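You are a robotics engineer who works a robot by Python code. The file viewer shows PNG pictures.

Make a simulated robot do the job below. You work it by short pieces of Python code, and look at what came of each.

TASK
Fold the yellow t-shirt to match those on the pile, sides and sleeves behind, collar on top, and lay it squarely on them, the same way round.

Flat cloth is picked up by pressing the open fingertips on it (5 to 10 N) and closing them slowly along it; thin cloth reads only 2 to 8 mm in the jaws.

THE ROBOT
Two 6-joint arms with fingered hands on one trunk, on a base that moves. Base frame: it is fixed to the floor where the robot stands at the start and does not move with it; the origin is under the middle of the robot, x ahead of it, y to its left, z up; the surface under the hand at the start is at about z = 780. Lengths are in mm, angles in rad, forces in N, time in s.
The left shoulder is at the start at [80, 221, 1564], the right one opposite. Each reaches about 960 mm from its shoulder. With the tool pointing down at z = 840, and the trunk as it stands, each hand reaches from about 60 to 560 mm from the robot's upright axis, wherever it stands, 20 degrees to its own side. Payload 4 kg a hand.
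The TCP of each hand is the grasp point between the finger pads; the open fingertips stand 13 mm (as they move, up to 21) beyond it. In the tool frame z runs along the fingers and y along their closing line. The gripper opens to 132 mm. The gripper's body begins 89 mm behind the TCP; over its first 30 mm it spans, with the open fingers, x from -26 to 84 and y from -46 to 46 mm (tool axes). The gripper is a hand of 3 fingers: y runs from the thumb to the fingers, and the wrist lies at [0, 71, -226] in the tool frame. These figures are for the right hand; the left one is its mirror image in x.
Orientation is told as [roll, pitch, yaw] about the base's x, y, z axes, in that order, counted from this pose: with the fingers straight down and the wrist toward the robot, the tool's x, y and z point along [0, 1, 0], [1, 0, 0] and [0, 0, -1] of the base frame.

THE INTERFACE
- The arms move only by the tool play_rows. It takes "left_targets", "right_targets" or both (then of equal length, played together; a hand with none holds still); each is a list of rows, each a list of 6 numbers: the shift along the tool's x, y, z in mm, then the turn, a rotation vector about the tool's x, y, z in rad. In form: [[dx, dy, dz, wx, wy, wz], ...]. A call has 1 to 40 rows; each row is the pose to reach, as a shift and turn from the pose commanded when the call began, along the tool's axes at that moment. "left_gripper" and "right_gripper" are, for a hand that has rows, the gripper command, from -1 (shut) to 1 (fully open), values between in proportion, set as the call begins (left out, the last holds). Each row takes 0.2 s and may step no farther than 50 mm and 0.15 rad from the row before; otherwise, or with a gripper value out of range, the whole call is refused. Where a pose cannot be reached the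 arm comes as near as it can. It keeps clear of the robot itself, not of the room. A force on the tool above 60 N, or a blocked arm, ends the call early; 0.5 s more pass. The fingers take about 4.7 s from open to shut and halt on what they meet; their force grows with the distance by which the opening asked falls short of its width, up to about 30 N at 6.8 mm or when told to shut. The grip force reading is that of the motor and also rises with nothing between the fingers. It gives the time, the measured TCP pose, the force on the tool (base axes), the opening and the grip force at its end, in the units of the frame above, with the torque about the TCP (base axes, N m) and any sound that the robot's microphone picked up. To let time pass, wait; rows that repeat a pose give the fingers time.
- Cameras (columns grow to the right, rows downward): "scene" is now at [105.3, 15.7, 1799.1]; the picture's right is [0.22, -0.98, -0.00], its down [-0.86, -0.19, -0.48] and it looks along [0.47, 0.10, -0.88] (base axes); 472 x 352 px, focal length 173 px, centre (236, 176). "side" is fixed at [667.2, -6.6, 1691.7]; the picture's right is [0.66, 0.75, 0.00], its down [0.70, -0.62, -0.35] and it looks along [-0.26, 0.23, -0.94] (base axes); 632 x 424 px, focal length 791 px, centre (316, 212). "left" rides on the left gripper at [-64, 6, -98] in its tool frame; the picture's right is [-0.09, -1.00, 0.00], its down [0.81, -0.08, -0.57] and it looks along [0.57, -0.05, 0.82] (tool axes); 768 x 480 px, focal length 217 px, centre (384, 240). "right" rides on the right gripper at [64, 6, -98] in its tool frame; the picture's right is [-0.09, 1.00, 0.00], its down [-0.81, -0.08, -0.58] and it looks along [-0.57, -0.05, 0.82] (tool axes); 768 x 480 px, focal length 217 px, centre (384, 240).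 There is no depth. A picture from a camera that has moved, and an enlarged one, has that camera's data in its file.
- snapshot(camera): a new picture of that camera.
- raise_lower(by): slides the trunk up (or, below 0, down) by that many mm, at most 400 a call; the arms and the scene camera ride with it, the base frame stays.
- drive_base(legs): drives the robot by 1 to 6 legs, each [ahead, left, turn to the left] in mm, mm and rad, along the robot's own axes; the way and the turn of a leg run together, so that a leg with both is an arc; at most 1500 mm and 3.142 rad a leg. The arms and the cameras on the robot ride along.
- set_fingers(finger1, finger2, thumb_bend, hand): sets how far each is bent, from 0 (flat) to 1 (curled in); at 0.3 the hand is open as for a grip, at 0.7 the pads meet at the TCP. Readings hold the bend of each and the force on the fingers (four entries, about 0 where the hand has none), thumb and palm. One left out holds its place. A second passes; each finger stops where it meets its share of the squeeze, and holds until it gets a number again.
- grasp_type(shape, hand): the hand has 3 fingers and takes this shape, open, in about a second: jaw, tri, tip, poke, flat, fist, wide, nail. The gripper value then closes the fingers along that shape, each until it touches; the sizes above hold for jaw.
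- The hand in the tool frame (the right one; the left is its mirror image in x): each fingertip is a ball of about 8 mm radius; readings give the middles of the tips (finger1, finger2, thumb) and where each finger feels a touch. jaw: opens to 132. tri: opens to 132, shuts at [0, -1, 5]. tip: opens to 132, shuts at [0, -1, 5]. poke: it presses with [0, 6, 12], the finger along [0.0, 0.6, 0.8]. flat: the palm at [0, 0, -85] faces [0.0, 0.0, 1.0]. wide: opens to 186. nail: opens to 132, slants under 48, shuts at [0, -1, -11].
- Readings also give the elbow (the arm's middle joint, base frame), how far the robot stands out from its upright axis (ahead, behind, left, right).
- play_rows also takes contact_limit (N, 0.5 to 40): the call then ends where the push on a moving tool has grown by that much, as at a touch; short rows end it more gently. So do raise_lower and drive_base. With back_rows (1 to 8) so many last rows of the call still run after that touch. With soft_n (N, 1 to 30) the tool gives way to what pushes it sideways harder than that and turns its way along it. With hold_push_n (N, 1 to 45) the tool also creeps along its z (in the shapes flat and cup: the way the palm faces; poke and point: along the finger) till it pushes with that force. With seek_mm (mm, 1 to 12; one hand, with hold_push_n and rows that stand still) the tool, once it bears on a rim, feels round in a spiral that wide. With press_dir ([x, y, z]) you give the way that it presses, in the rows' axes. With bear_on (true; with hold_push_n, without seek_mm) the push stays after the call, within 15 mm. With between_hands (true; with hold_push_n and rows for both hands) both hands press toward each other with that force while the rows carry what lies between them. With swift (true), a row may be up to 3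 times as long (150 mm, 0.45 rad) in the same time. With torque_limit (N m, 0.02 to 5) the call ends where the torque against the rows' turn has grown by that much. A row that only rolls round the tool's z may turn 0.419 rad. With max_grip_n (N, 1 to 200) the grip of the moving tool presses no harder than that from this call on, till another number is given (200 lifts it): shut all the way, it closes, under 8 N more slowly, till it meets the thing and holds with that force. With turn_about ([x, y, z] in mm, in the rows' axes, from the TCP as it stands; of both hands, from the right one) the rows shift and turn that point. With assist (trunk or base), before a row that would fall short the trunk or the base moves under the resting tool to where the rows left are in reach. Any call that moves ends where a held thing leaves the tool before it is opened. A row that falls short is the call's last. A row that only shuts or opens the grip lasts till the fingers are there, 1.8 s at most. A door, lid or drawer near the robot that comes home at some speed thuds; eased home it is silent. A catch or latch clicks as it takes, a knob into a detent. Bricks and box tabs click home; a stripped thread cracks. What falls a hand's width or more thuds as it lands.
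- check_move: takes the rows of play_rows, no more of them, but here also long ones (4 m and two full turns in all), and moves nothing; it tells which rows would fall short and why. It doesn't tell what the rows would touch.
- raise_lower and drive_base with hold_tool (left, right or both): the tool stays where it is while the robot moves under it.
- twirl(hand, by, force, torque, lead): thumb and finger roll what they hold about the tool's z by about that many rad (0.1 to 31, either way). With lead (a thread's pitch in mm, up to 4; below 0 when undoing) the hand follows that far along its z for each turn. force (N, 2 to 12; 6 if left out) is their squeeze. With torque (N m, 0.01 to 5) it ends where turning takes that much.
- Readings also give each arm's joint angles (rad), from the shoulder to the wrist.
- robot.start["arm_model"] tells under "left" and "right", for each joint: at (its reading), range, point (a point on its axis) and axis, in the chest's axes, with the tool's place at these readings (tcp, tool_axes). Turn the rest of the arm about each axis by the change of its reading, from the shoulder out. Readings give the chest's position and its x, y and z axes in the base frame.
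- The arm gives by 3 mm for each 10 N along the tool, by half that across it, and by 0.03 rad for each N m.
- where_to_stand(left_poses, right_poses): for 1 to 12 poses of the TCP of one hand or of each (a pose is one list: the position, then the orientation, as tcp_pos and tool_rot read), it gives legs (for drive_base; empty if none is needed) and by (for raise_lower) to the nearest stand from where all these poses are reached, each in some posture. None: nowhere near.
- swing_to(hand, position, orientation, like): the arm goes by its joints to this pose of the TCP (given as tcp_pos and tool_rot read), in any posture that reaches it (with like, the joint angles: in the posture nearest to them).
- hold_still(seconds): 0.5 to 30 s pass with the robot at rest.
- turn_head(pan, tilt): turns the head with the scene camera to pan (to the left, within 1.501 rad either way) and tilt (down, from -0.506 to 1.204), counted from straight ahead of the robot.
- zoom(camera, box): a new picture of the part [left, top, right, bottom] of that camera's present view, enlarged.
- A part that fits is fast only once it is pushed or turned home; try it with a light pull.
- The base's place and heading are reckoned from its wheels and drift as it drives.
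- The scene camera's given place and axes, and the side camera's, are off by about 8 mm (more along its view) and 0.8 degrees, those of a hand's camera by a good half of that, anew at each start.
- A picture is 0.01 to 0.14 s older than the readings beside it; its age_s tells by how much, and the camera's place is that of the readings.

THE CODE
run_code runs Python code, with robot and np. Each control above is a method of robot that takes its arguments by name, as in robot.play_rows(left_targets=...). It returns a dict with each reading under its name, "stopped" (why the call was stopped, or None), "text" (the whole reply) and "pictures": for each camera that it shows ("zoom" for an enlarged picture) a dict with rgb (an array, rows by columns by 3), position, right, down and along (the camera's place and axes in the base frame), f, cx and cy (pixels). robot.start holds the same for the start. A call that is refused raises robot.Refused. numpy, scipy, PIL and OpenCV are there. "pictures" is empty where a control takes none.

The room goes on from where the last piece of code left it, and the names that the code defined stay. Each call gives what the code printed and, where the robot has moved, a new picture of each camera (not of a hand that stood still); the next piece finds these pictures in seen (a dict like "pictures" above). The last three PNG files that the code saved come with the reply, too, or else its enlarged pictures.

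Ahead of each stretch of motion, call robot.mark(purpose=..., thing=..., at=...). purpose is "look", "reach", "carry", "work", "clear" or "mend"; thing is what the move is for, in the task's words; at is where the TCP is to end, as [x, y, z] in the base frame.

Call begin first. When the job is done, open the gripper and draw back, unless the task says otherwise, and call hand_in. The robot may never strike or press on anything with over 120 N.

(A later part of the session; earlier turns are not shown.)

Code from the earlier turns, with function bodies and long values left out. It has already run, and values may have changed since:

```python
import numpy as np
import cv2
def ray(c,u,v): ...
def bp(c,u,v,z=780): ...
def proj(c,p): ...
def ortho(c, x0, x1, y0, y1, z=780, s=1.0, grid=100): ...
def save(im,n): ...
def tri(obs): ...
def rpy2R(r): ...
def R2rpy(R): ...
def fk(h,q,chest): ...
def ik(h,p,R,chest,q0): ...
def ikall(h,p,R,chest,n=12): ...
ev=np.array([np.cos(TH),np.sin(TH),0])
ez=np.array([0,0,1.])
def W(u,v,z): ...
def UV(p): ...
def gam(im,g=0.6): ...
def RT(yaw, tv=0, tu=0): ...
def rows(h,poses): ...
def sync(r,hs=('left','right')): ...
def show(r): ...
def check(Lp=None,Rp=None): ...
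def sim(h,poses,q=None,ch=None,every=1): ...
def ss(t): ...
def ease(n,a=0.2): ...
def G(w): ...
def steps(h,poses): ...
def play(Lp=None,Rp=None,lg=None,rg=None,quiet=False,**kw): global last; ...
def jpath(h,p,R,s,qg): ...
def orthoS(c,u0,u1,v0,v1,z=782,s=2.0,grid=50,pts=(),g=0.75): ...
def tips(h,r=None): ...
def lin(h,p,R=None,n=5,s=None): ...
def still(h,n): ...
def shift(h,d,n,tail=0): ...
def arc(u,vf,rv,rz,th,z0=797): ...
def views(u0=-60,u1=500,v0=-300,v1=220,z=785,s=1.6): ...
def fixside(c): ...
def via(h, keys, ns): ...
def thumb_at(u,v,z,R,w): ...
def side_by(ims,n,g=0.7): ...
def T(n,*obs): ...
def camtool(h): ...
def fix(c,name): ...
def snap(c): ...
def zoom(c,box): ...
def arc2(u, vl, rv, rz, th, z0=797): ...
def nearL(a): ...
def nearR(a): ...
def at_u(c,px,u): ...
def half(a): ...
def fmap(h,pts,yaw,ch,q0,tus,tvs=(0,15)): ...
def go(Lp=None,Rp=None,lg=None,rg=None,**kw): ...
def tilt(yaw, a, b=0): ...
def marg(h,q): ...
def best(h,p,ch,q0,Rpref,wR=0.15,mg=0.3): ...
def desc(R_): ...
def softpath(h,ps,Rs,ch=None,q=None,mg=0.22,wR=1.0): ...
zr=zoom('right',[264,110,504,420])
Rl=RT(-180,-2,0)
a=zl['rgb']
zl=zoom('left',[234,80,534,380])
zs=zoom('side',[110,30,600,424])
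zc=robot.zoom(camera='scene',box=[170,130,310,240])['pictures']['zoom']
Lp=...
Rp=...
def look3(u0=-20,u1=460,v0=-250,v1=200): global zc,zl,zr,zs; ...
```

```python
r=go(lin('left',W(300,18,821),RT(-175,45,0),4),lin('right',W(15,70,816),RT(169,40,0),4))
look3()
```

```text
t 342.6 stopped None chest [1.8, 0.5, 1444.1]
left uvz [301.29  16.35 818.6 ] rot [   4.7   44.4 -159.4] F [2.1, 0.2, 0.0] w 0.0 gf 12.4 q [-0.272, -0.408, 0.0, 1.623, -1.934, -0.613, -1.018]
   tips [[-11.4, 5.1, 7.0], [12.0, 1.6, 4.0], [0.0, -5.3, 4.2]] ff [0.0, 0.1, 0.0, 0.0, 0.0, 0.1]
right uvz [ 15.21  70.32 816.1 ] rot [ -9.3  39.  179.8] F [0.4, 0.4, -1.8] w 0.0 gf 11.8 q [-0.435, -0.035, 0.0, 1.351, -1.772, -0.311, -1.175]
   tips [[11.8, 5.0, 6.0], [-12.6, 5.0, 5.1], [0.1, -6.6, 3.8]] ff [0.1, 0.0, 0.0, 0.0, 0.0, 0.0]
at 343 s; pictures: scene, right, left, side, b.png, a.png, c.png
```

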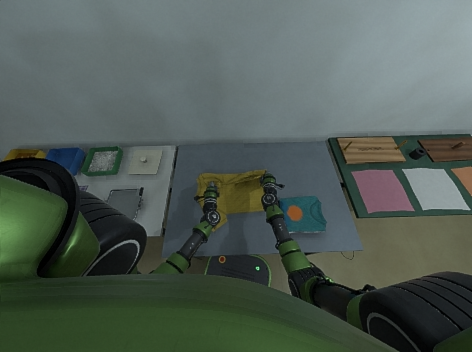

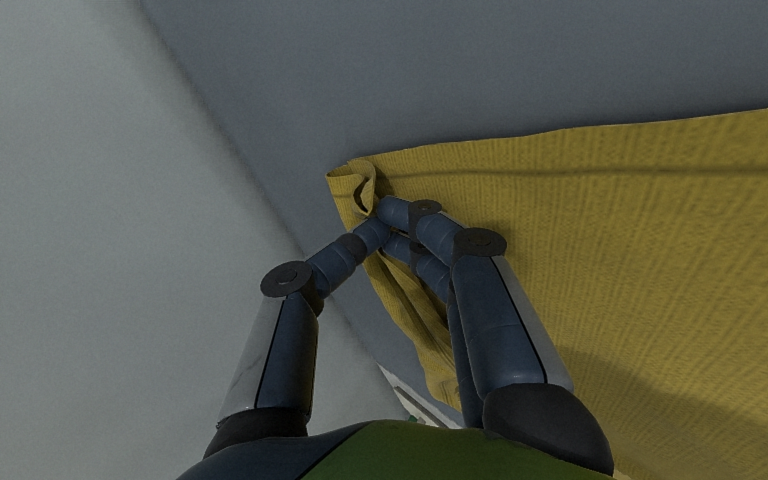

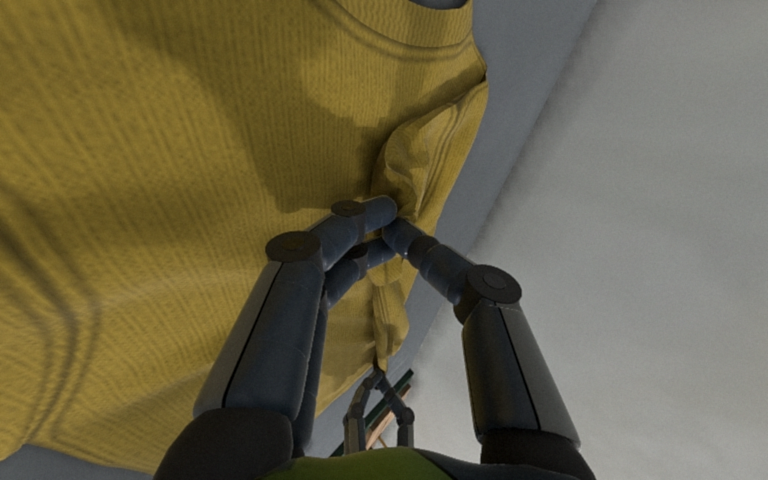

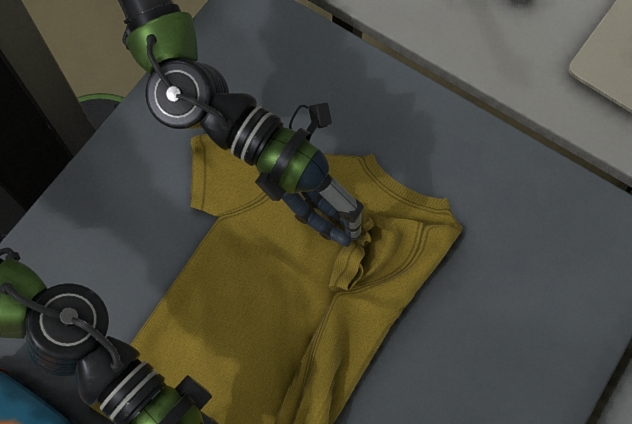

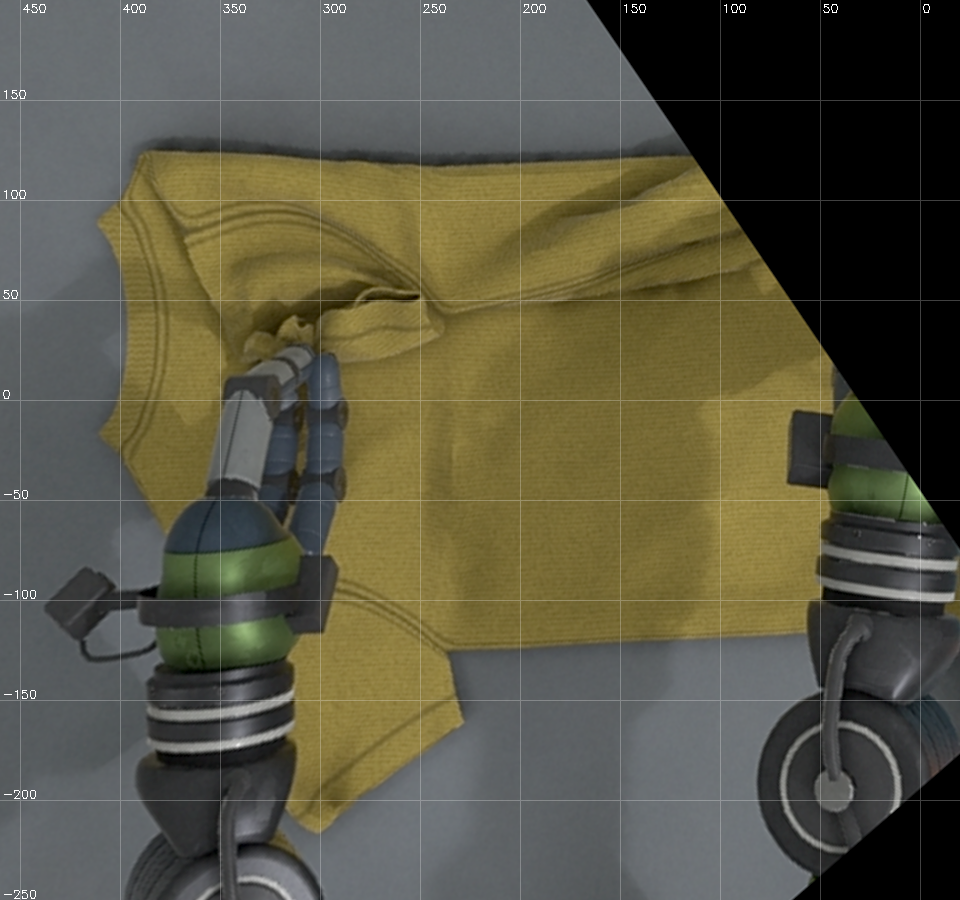

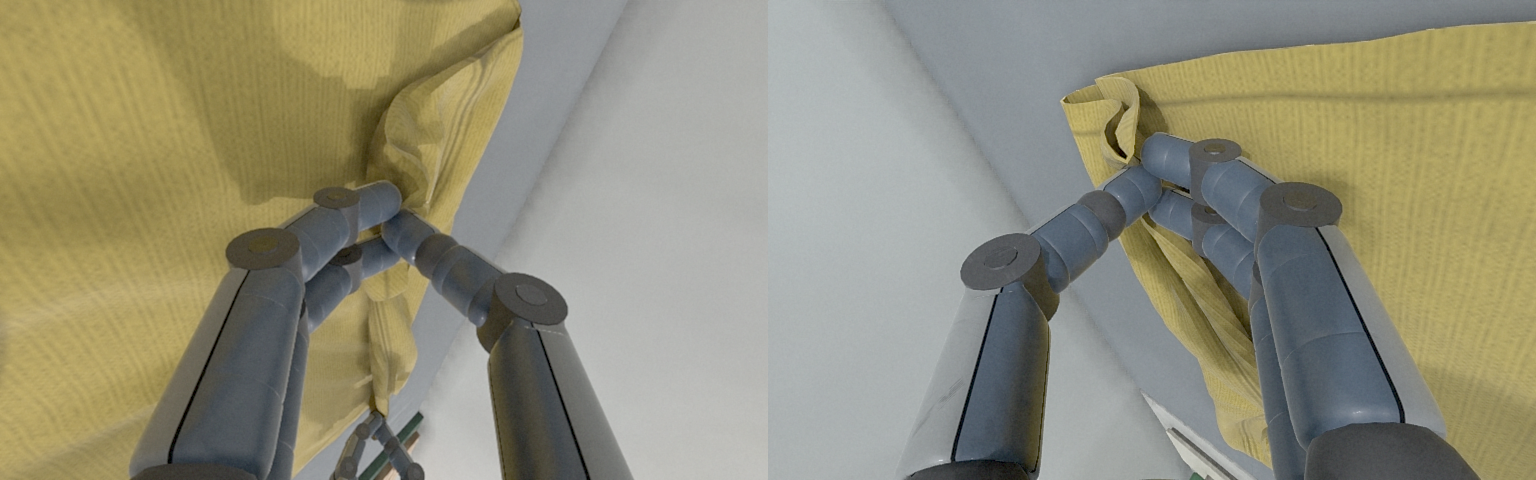

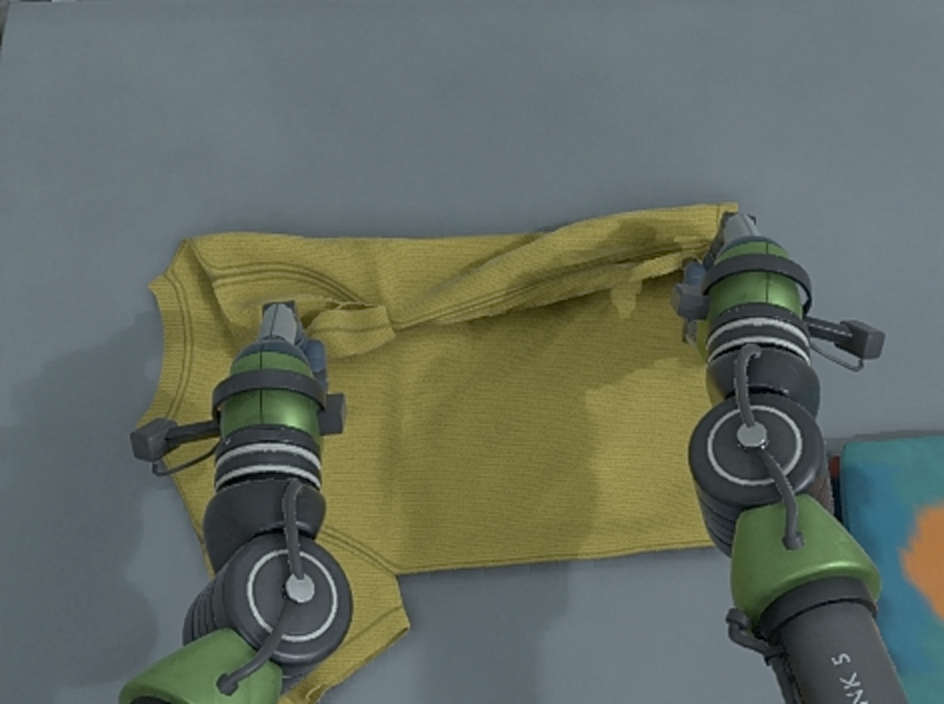

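```python
robot.mark(purpose='clear',thing='yellow t-shirt, far cuff',at=list(map(float,W(300,-30,866))))
r=play(shift('left',ez*3,3,1),None,G(26),None,quiet=True);print(r['stopped'])
r=go(lin('left',W(300,-30,868),RT(-175,38,0),5),None)
look3()
```

```text
None
t 345.8 stopped None chest [1.4, 0.5, 1444.1]
left uvz [301.52 -31.46 865.8 ] rot [   3.4   37.7 -160.1] F [2.1, 0.0, -0.1] w 28.1 gf 0.0 q [-0.377, -0.548, 0.0, 1.923, -1.473, -0.663, -1.478]
   tips [[-11.9, 20.8, 5.1], [11.9, 20.9, 4.5], [-0.5, -22.4, 4.5]] ff [0.0, 0.0, 0.1, 0.1, 0.1, 0.0]
right uvz [ 15.28  70.03 816.3 ] rot [ -9.3  39.1 179.8] F [0.4, 0.3, -1.8] w 0.0 gf 12.4 q [-0.435, -0.035, 0.0, 1.351, -1.772, -0.312, -1.173]
   tips [[11.8, 5.0, 6.0], [-12.6, 5.0, 5.1], [0.1, -6.6, 3.8]] ff [0.0, 0.0, 0.1, 0.0, 0.0, 0.1]
at 346 s; pictures: scene, left, side, b.png, a.png, c.png
```

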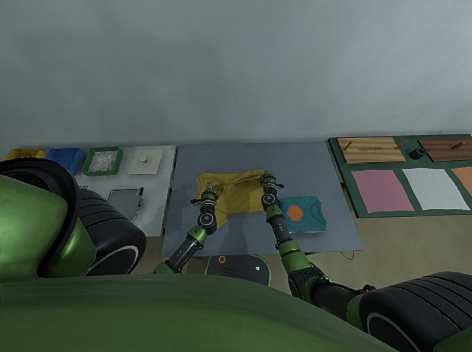

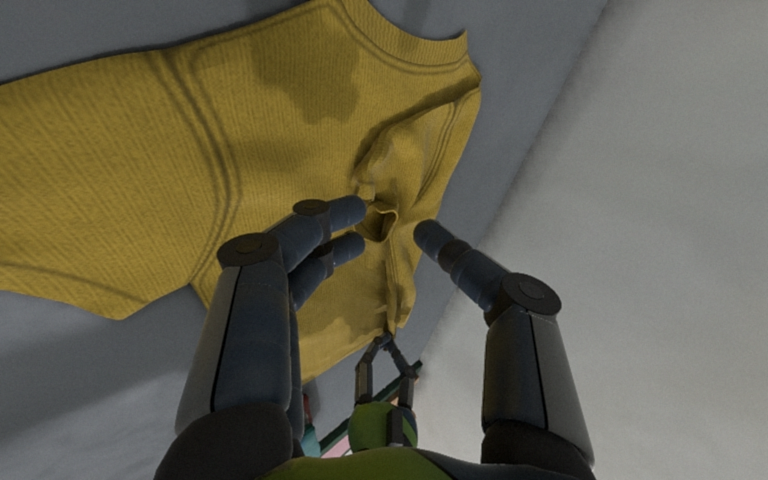

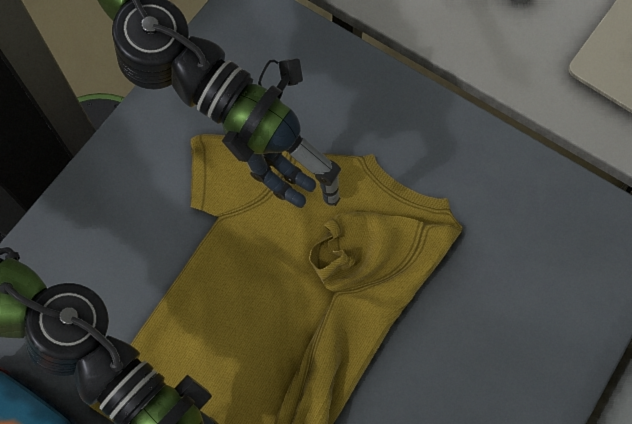

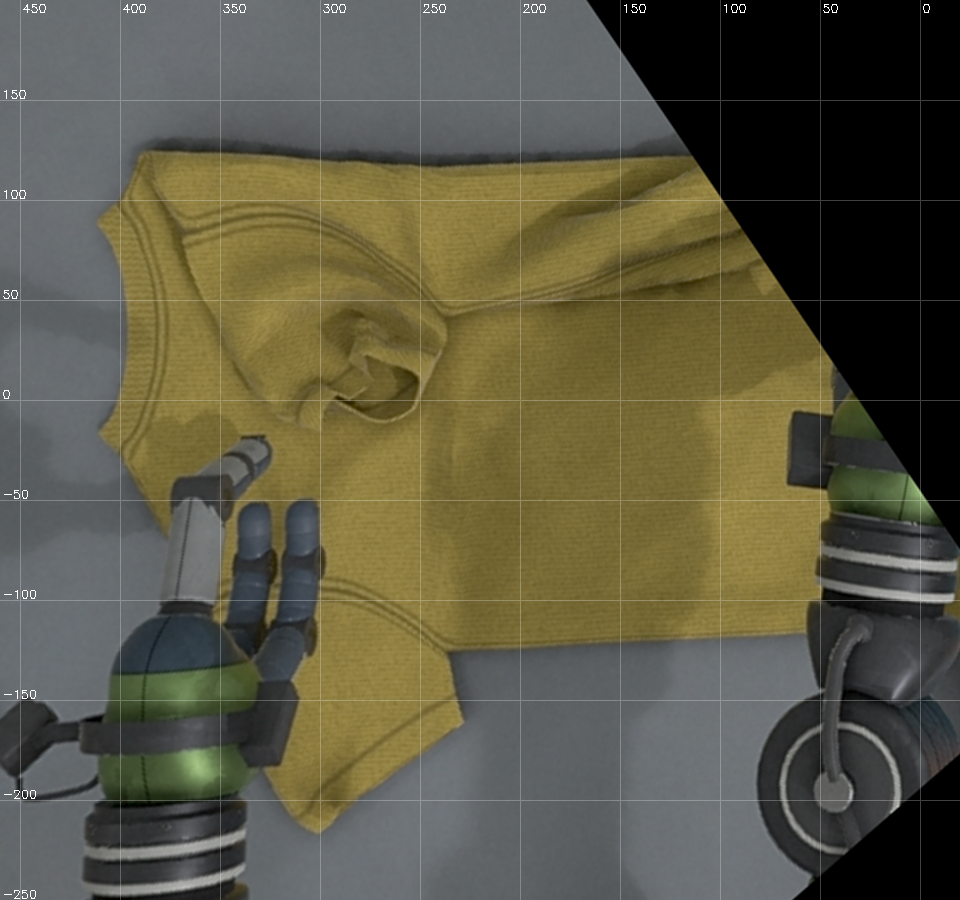

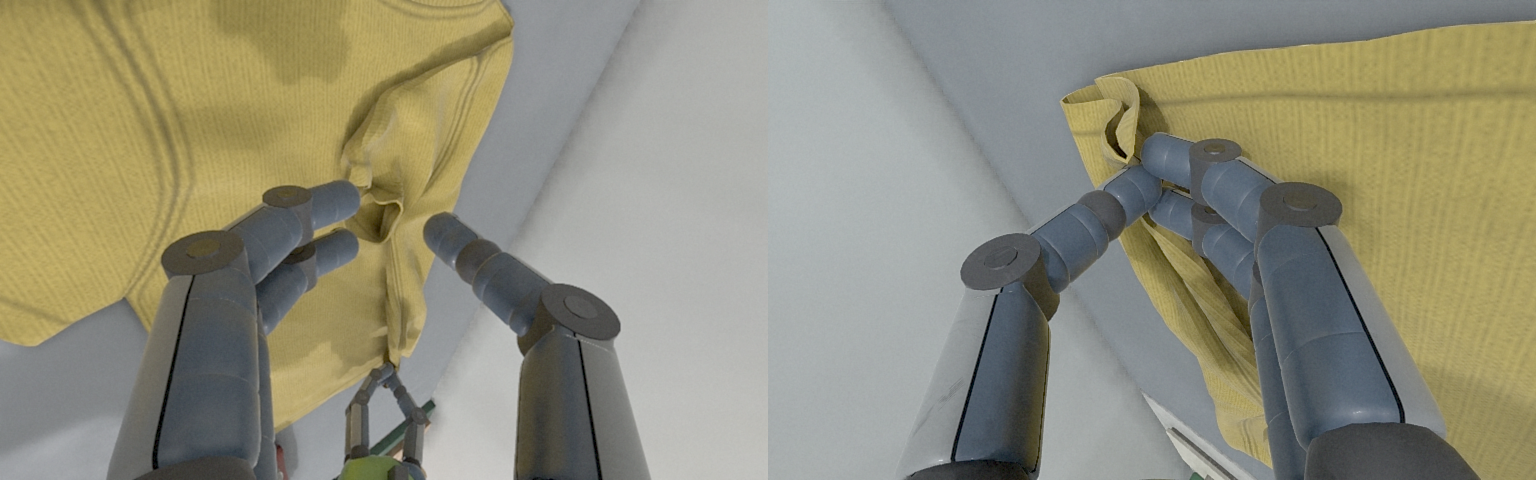

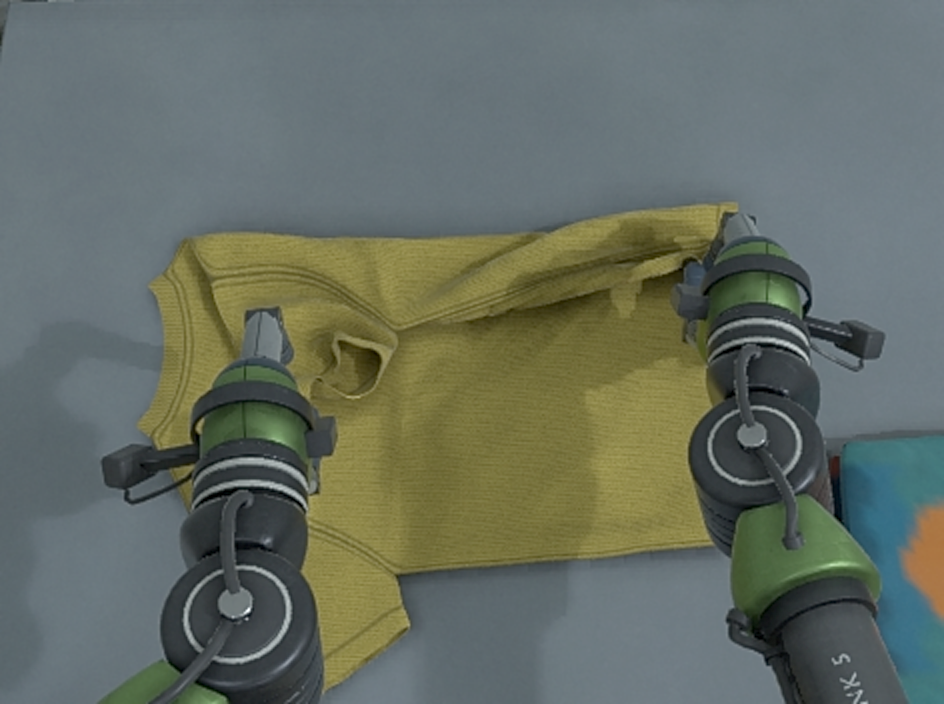

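```python
robot.mark(purpose='clear',thing='yellow t-shirt, far hem corner',at=list(map(float,W(12,20,856))))
r=play(None,shift('right',ez*2-ev*8,3,1),None,G(26),quiet=True);print(r['stopped'])
r=go(None,lin('right',W(12,18,858),RT(169,32,0),5))
look3()
```

```text
None
t 348.4 stopped None chest [1.2, 0.4, 1444.1]
left uvz [301.38 -31.7  865.9 ] rot [   3.5   37.8 -160.1] F [2.2, -0.1, -0.1] w 28.1 gf 0.0 q [-0.377, -0.548, 0.0, 1.923, -1.475, -0.663, -1.477]
   tips [[-11.9, 20.8, 5.1], [11.9, 20.9, 4.5], [-0.5, -22.4, 4.5]] ff [0.1, 0.0, 0.0, 0.1, 0.0, 0.0]
right uvz [ 13.    17.46 858.3 ] rot [  -6.9   31.4 -179. ] F [0.5, 0.5, -1.7] w 27.0 gf 0.0 q [-0.45, -0.169, 0.0, 1.689, -0.862, -0.424, -2.108]
   tips [[12.1, 21.2, 4.8], [-12.6, 20.5, 4.7], [-0.4, -23.0, 4.6]] ff [0.1, 0.0, 0.0, 0.1, 0.0, 0.1]
at 348 s; pictures: scene, right, side, b.png, a.png, c.png
```

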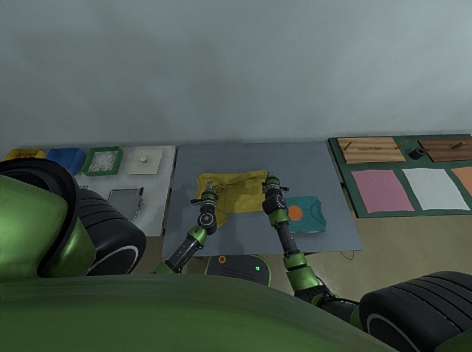

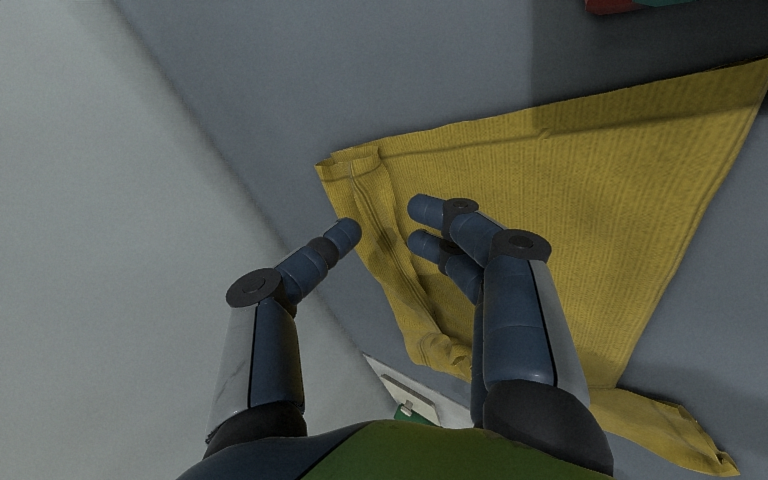

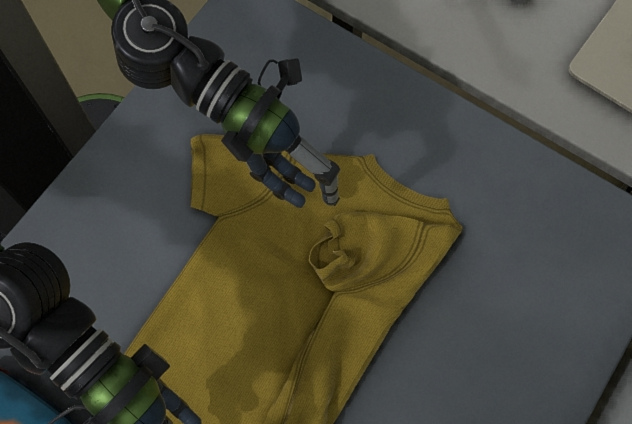

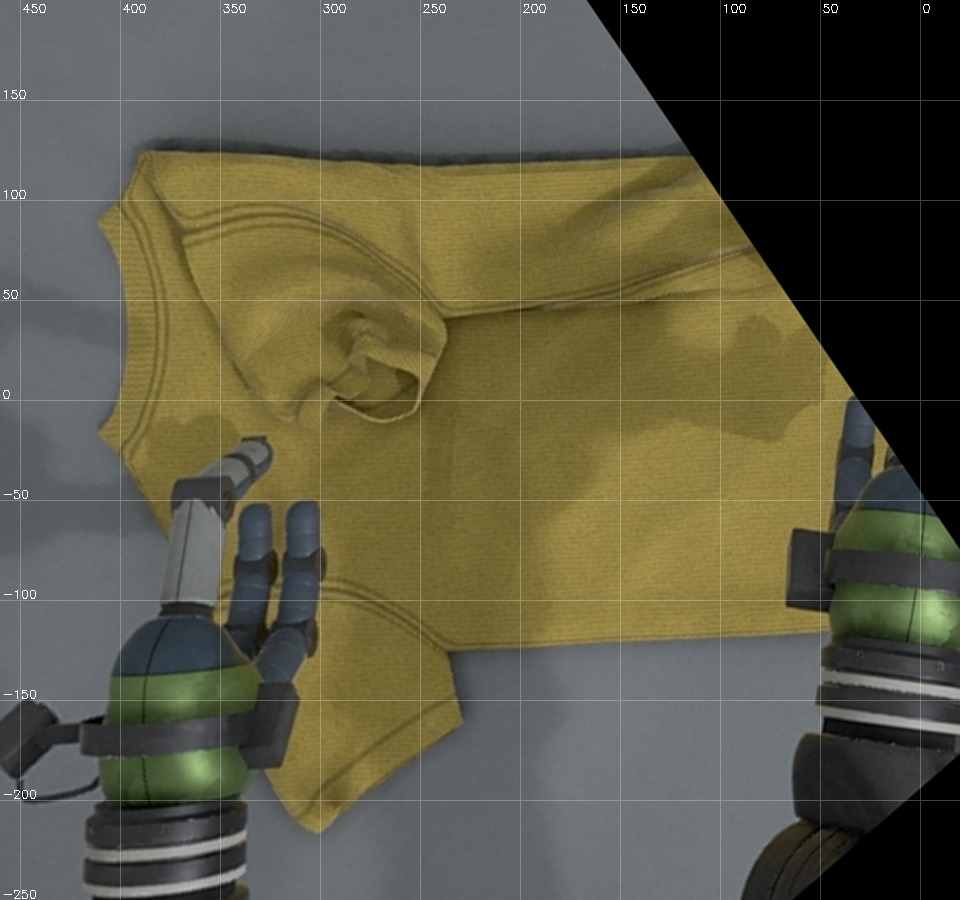

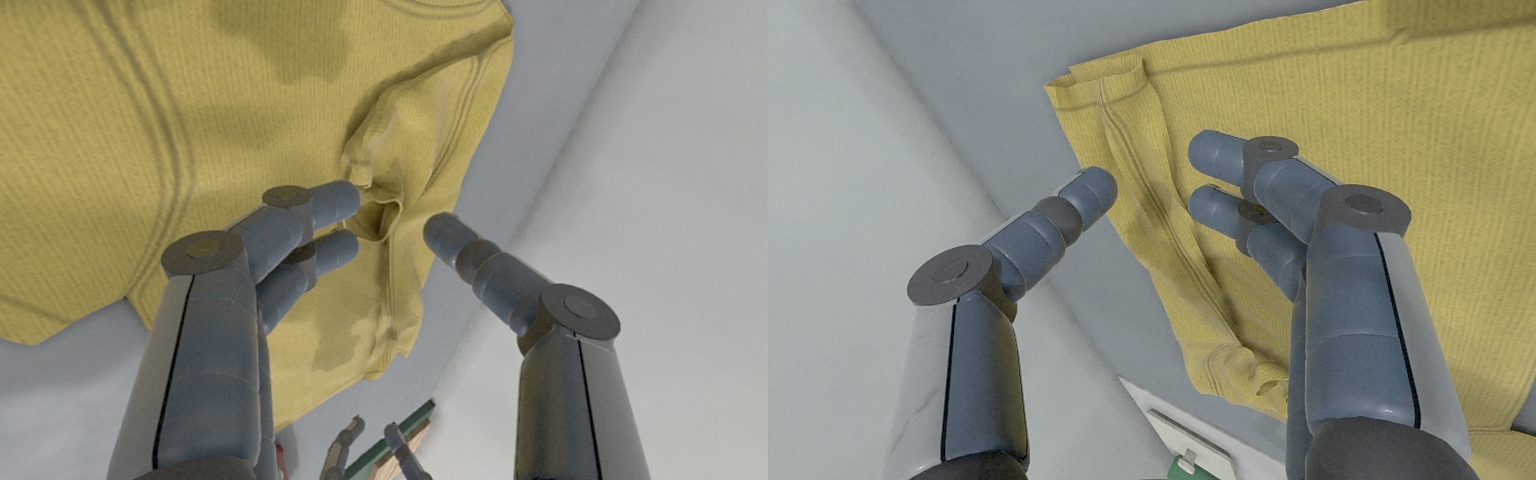

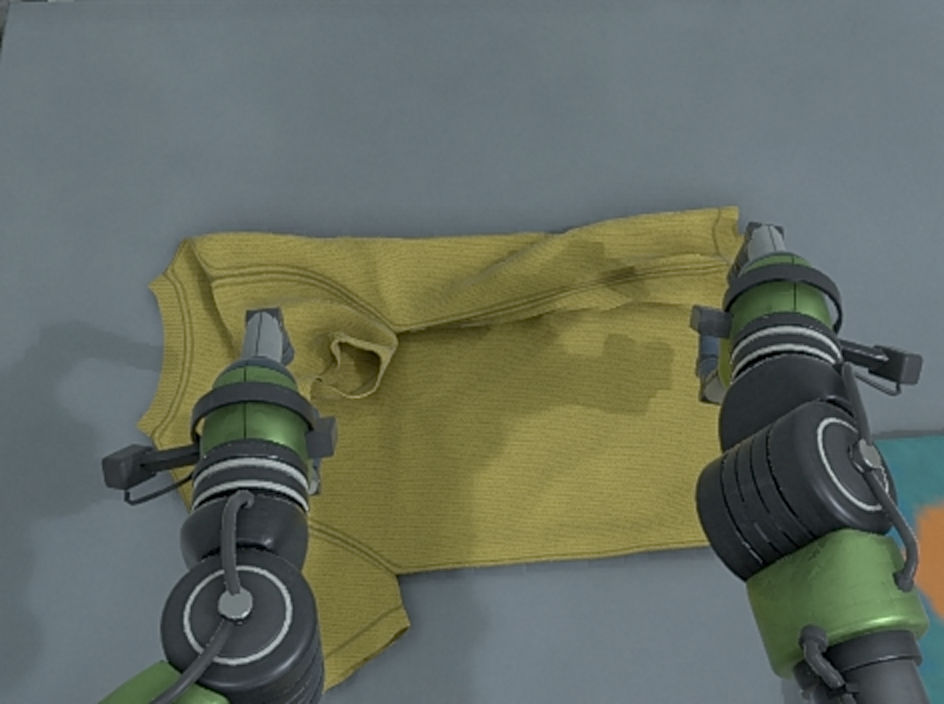

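```python
robot.mark(purpose='work',thing='yellow t-shirt, far cuff smoothed flat',at=list(map(float,W(272,12,817))))
Ra=RT(-175,34,0)
Lp=via('left',[(W(288,62,858),Ra),(W(285,70,819),Ra),(W(279,45,817),Ra),(W(272,10,817),Ra)],[4,3,2,3])
Rp=via('right',[(W(0,-88,842),RT(174,-2,0))],[12])
r=go(Lp,Rp,None,G(23),quiet=True);print(r and r['stopped'],r and r['left_force'])
robot.mark(purpose='reach',thing='yellow t-shirt, near cuff',at=list(map(float,W(300,-190,796))))
Rl=RT(-172,-2,0)
Lp=via('left',[(W(275,-25,850),RT(-175,28,0)),(W(300,-188,842),Rl)],[3,8])
r=go(Lp,None,G(23),None)
zl=zoom('left',[264,110,504,350]);zr=zoom('right',[264,110,504,350])
save(np.hstack([orthoS(zl,240,360,-240,-130,z=786,s=5,grid=10),orthoS(zr,-60,60,-150,-40,z=785,s=5,grid=10)]),'a.png')
zs=zoom('side',[110,30,600,424]);save(orthoS(zs,-20,460,-250,200,z=790,s=2),'b.png')
zc=robot.zoom(camera='scene',box=[180,145,290,230])['pictures']['zoom']
save(gam(cv2.resize(zc['rgb'],None,fx=2,fy=2,interpolation=cv2.INTER_CUBIC),0.7),'c.png')
```

```text
None [2.6, -0.6, 0.2]
t 354.6 stopped None chest [1.0, 0.5, 1444.1]
left uvz [ 302.31 -189.49  840.5 ] rot [  -0.4   -2.2 -158. ] F [1.4, -0.5, 0.0] w 21.7 gf 0.0 q [-0.494, -0.635, 0.0, 2.168, -0.552, -1.14, -2.133]
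   tips [[-12.0, 19.0, 5.8], [11.8, 19.5, 4.9], [-0.3, -19.5, 4.7]] ff [0.0, 0.1, 0.0, 0.0, 0.0, 0.0]
right uvz [  1.01 -88.   842.  ] rot [   0.    -1.9 -172.1] F [-0.1, 0.1, 0.3] w 22.0 gf 0.1 q [-0.384, -0.162, 0.0, 1.85, -0.175, -1.044, -2.859]
   tips [[11.9, 18.3, 5.3], [-12.1, 19.1, 5.1], [0.0, -20.2, 3.9]] ff [0.0, 0.1, 0.0, 0.1, 0.1, 0.1]
at 355 s; pictures: scene, right, left, side, a.png, b.png, c.png
```

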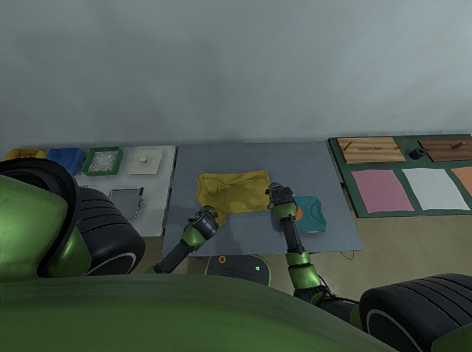

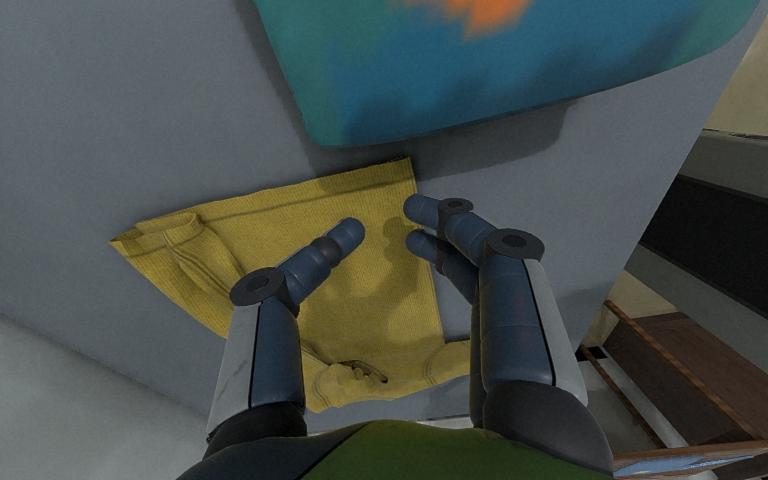

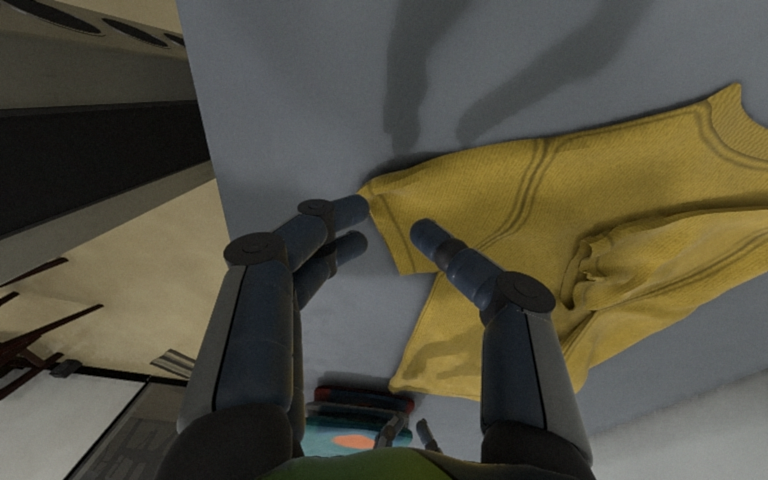

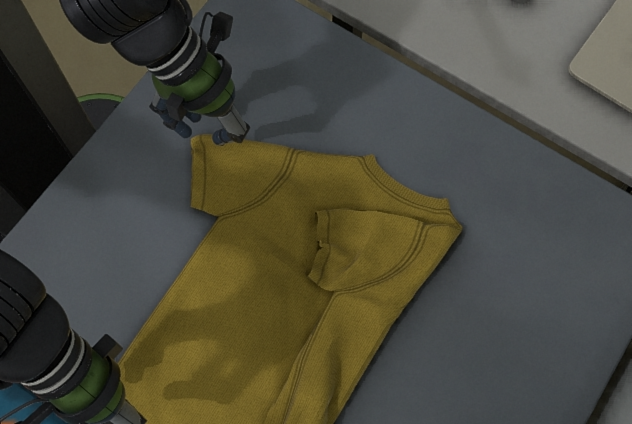

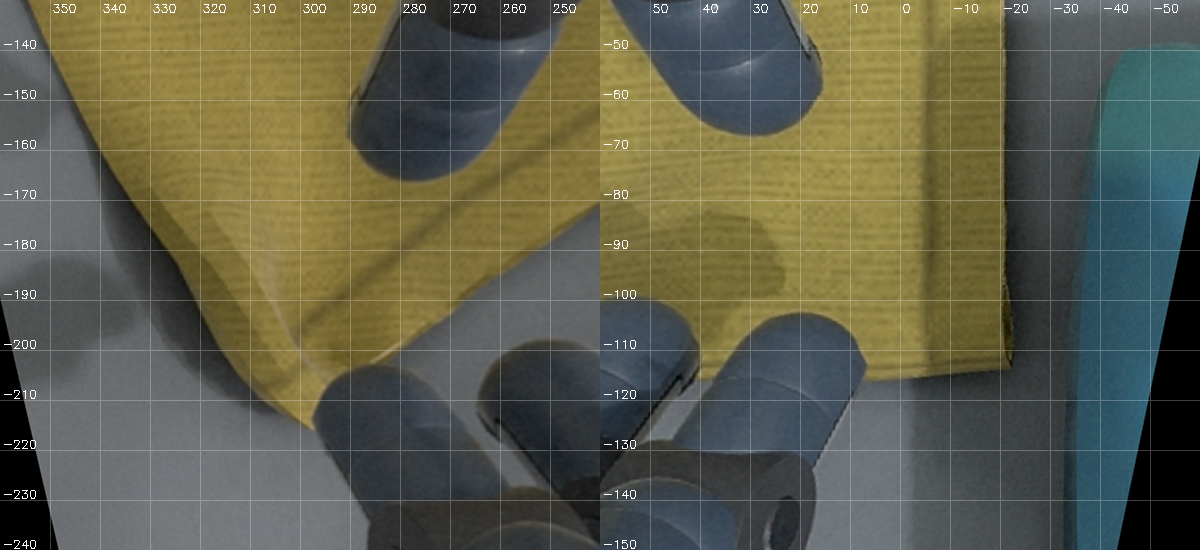

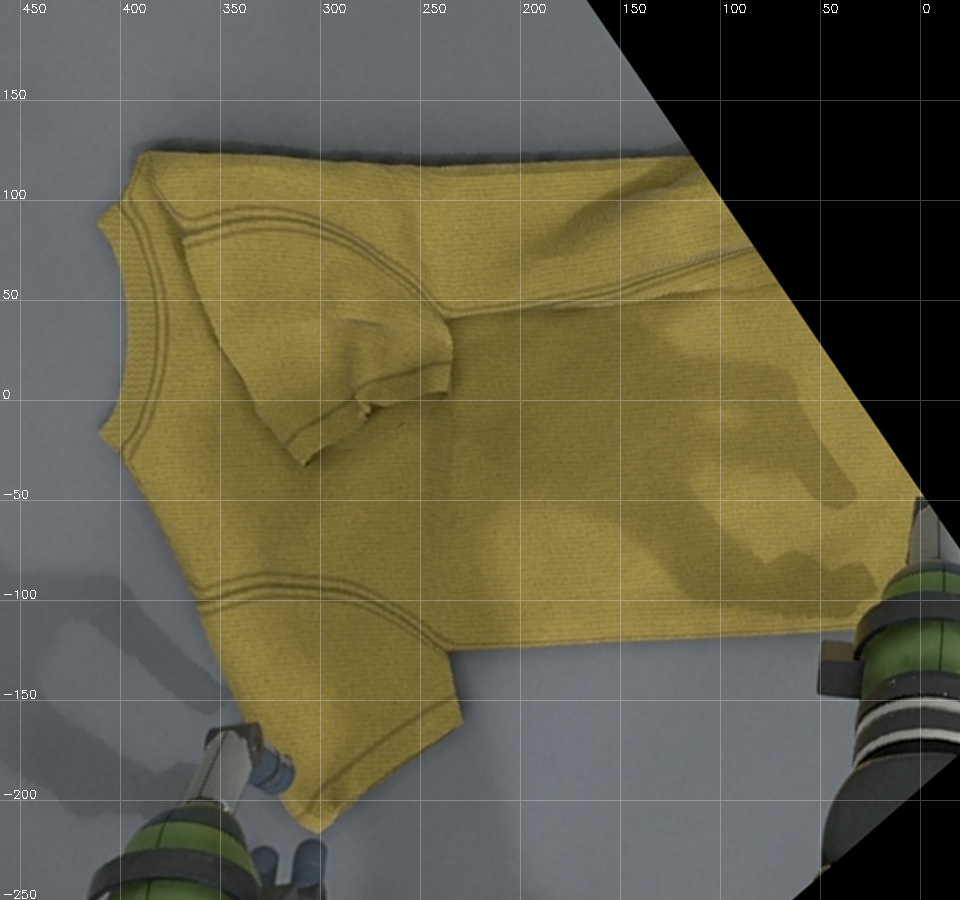

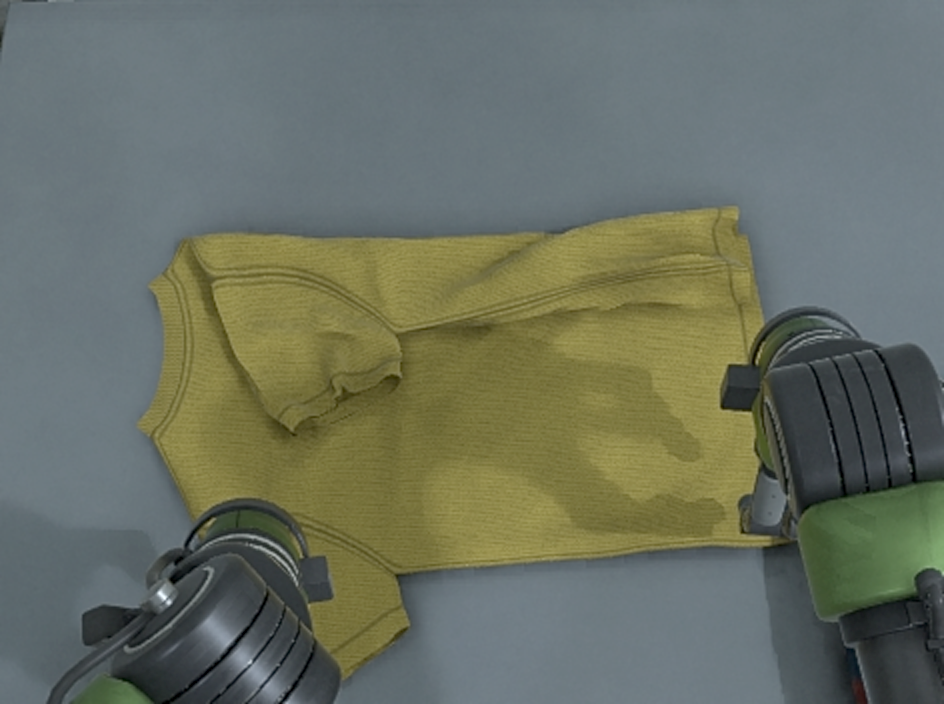

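```python
robot.mark(purpose='reach',thing='yellow t-shirt, near cuff and near hem corner',at=list(map(float,W(299,-194,796))))
Rr=RT(176,-2,0)
Lp=via('left',[(W(298,-193,820),Rl),(W(297.5,-193,804),Rl)],[3,2])
Rp=via('right',[(W(-3,-93,820),Rr),(W(-3,-93,802),Rr)],[3,2])
r=go(Lp,Rp,quiet=True)
r=play(still('left',5),still('right',5),hold_push_n=7);print(tips('left'));print(tips('right'))
zl=zoom('left',[284,130,484,330]);zr=zoom('right',[284,130,484,330]);a=np.hstack([zl['rgb'],zr['rgb']])
r=play(still('left',7),still('right',7),-1,-1,hold_push_n=7,max_grip_n=12)
robot.mark(purpose='work',thing='yellow t-shirt, near side and sleeve folded behind',at=list(map(float,W(300,45,828))))
r=go(lin('left',W(299,-176,832),RT(-173,-4,0),3),lin('right',W(-3,-78,820),RT(175,-4,0),3))
zl=zoom('left',[264,110,504,350]);zr=zoom('right',[264,110,504,350])
save(gam(np.vstack([a,np.hstack([zl['rgb'],zr['rgb']])]),0.6),'a.png')
```

```text
t 357.5 stopped None chest [-0.2, 0.3, 1444.4]
left uvz [ 299.54 -194.01  795.8 ] rot [  -0.4   -1.8 -158.1] F [1.6, 0.7, 7.4] w 23.2 gf 0.1 q [-0.532, -0.614, 0.0, 2.023, -0.604, -1.054, -2.019]
   tips [[-12.0, 19.0, 5.8], [11.8, 19.5, 4.9], [-0.3, -19.5, 4.7]] ff [0.0, 0.0, 0.0, 0.0, 0.0, 0.0]
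right uvz [ -1.79 -92.84 794.9 ] rot [   0.1   -1.6 -170.1] F [-0.7, -0.6, 8.7] w 22.4 gf 0.2 q [-0.372, -0.171, 0.0, 1.717, -0.159, -0.894, -2.885]
   tips [[11.9, 18.3, 5.3], [-11.8, 19.7, 5.2], [0.0, -20.2, 3.9]] ff [0.1, 0.0, 0.1, 0.0, 0.1, 0.1]
[[ 308.89 -214.62  790.68]
 [ 285.24 -211.9   791.42]
 [ 302.46 -174.89  790.5 ]]
[[ -12.28 -112.12  790.14]
 [  11.46 -111.73  790.23]
 [  -3.31  -72.81  790.44]]
t 360.6 stopped None chest [0.2, 0.2, 1444.2]
left uvz [ 299.1  -193.92  795.6 ] rot [  -0.3   -1.9 -158.1] F [2.1, 0.0, 8.3] w 0.0 gf 11.5 q [-0.531, -0.613, 0.0, 2.023, -0.6, -1.052, -2.023]
   tips [[-12.7, 4.3, 7.0], [11.5, 4.0, 6.0], [-0.3, -7.9, 4.4]] ff [0.0, 0.0, 0.1, 0.0, 0.1, 0.0]
right uvz [ -1.74 -93.03 795.3 ] rot [   0.1   -1.7 -170.1] F [0.9, -0.3, 6.6] w 0.0 gf 12.4 q [-0.374, -0.171, 0.0, 1.721, -0.159, -0.897, -2.885]
   tips [[12.2, 4.0, 5.2], [-12.2, 4.0, 4.7], [-0.1, -9.0, 4.6]] ff [0.0, 0.0, 0.0, 0.1, 0.1, 0.0]
t 361.7 stopped None chest [1.1, 0.5, 1444.1]
left uvz [ 299.41 -176.4   828.7 ] rot [  -0.6   -4.2 -159. ] F [1.2, -0.3, -0.3] w 0.0 gf 12.4 q [-0.417, -0.585, 0.0, 2.115, -0.487, -1.114, -2.239]
   tips [[-12.7, 4.3, 7.0], [11.5, 4.0, 6.0], [-0.3, -7.9, 4.4]] ff [0.0, 0.1, 0.0, 0.0, 0.0, 0.0]
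right uvz [ -2.99 -79.11 816.4 ] rot [   0.3   -4.5 -170.7] F [-0.5, -0.1, -0.2] w 0.0 gf 12.2 q [-0.361, -0.113, 0.0, 1.737, -0.14, -1.016, -2.909]
   tips [[12.2, 4.0, 5.2], [-12.2, 4.0, 4.7], [-0.1, -9.0, 4.6]] ff [0.1, 0.1, 0.0, 0.0, 0.0, 0.1]
at 362 s; pictures: scene, right, left, side, a.png
```

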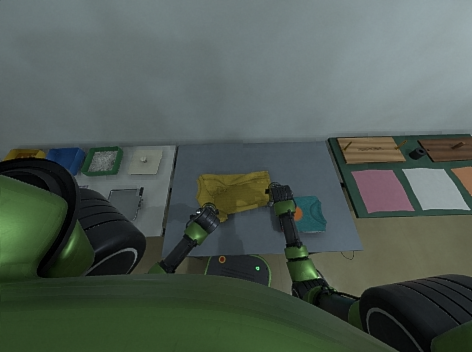

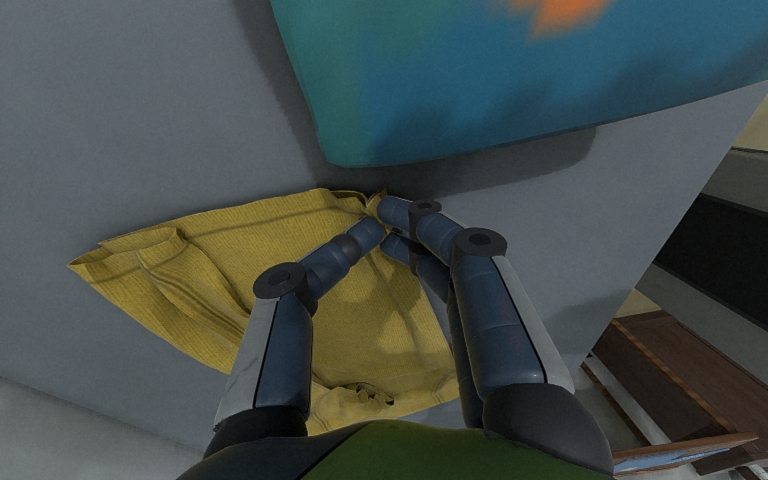

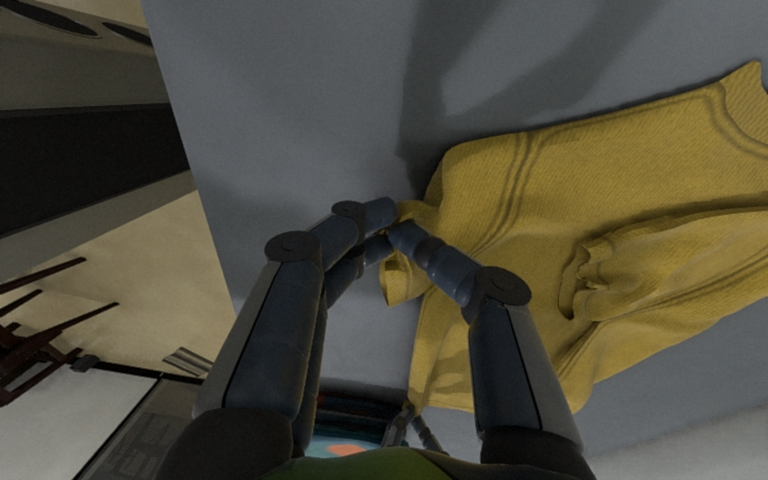

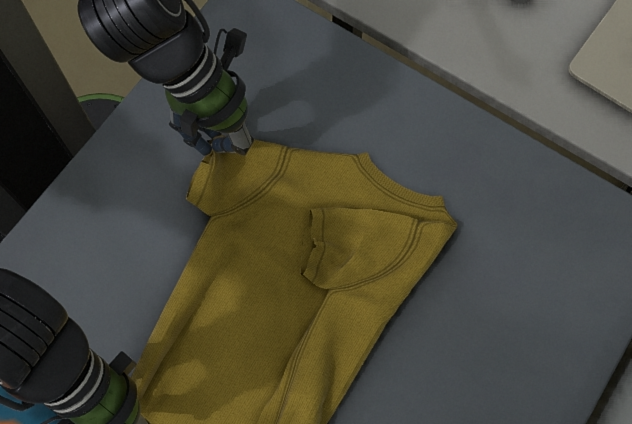

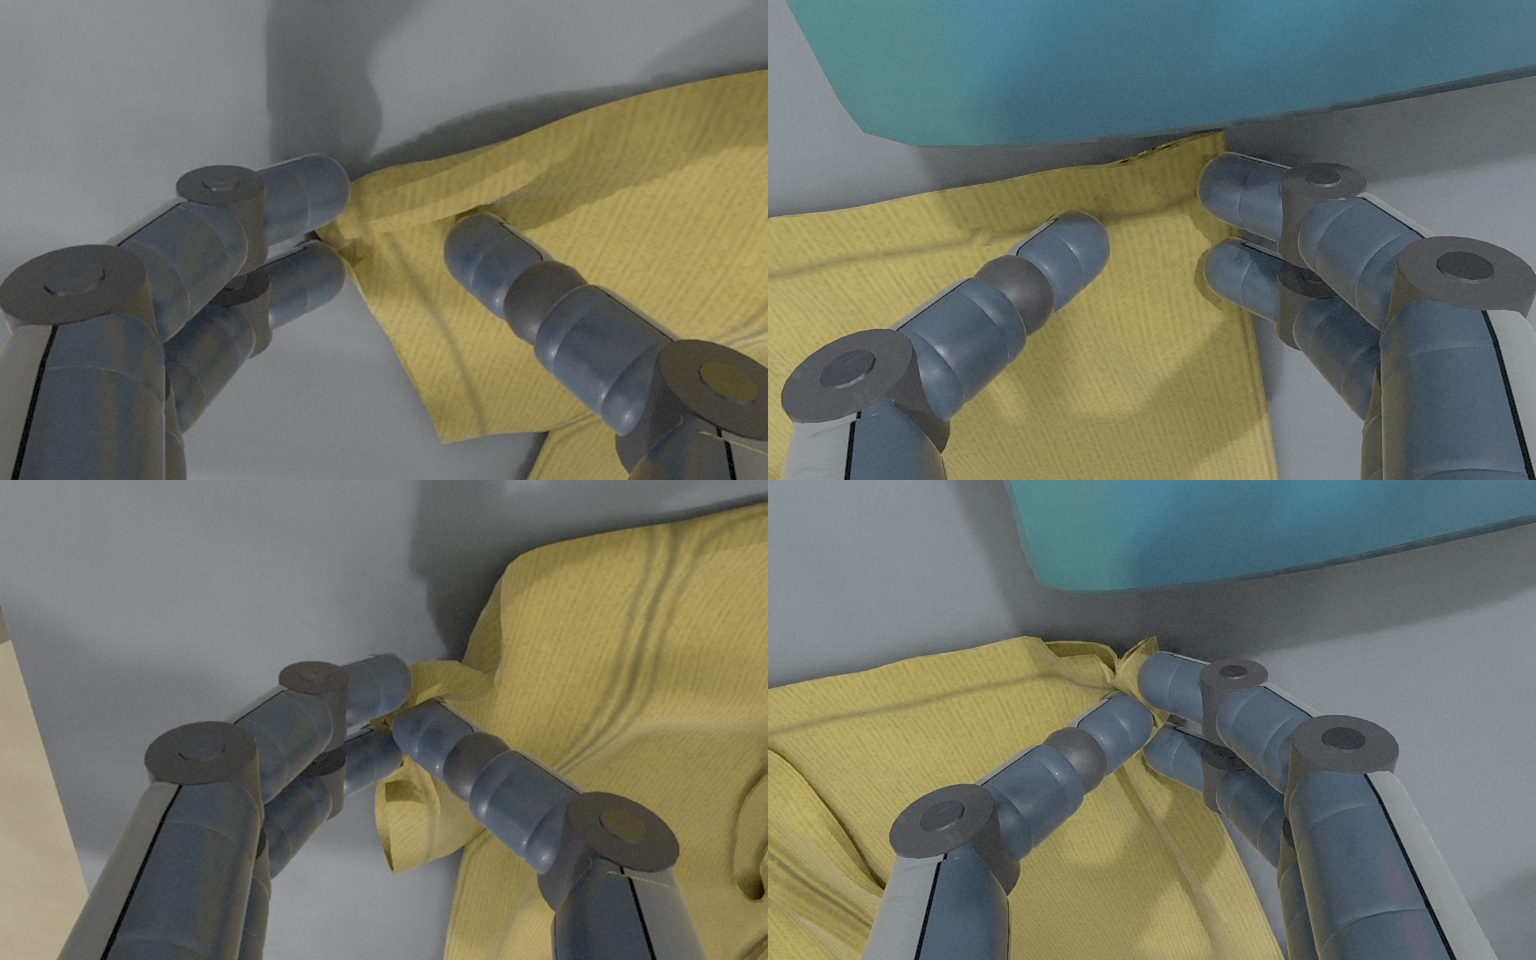

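```python
zs=zoom('side',[110,30,600,424]);save(orthoS(zs,-20,460,-250,200,z=790,s=2),'b.png')
cr=snap('right');print(UV(bp(cr,68,264,795)),UV(bp(cr,68,264,805)),UV(bp(cr,101,241,786)))
```

```text
[-13.27 129.91 795.  ] [-17.8  112.84 805.  ] [-20.78 108.7  786.  ]
at 362 s; pictures: b.png
```

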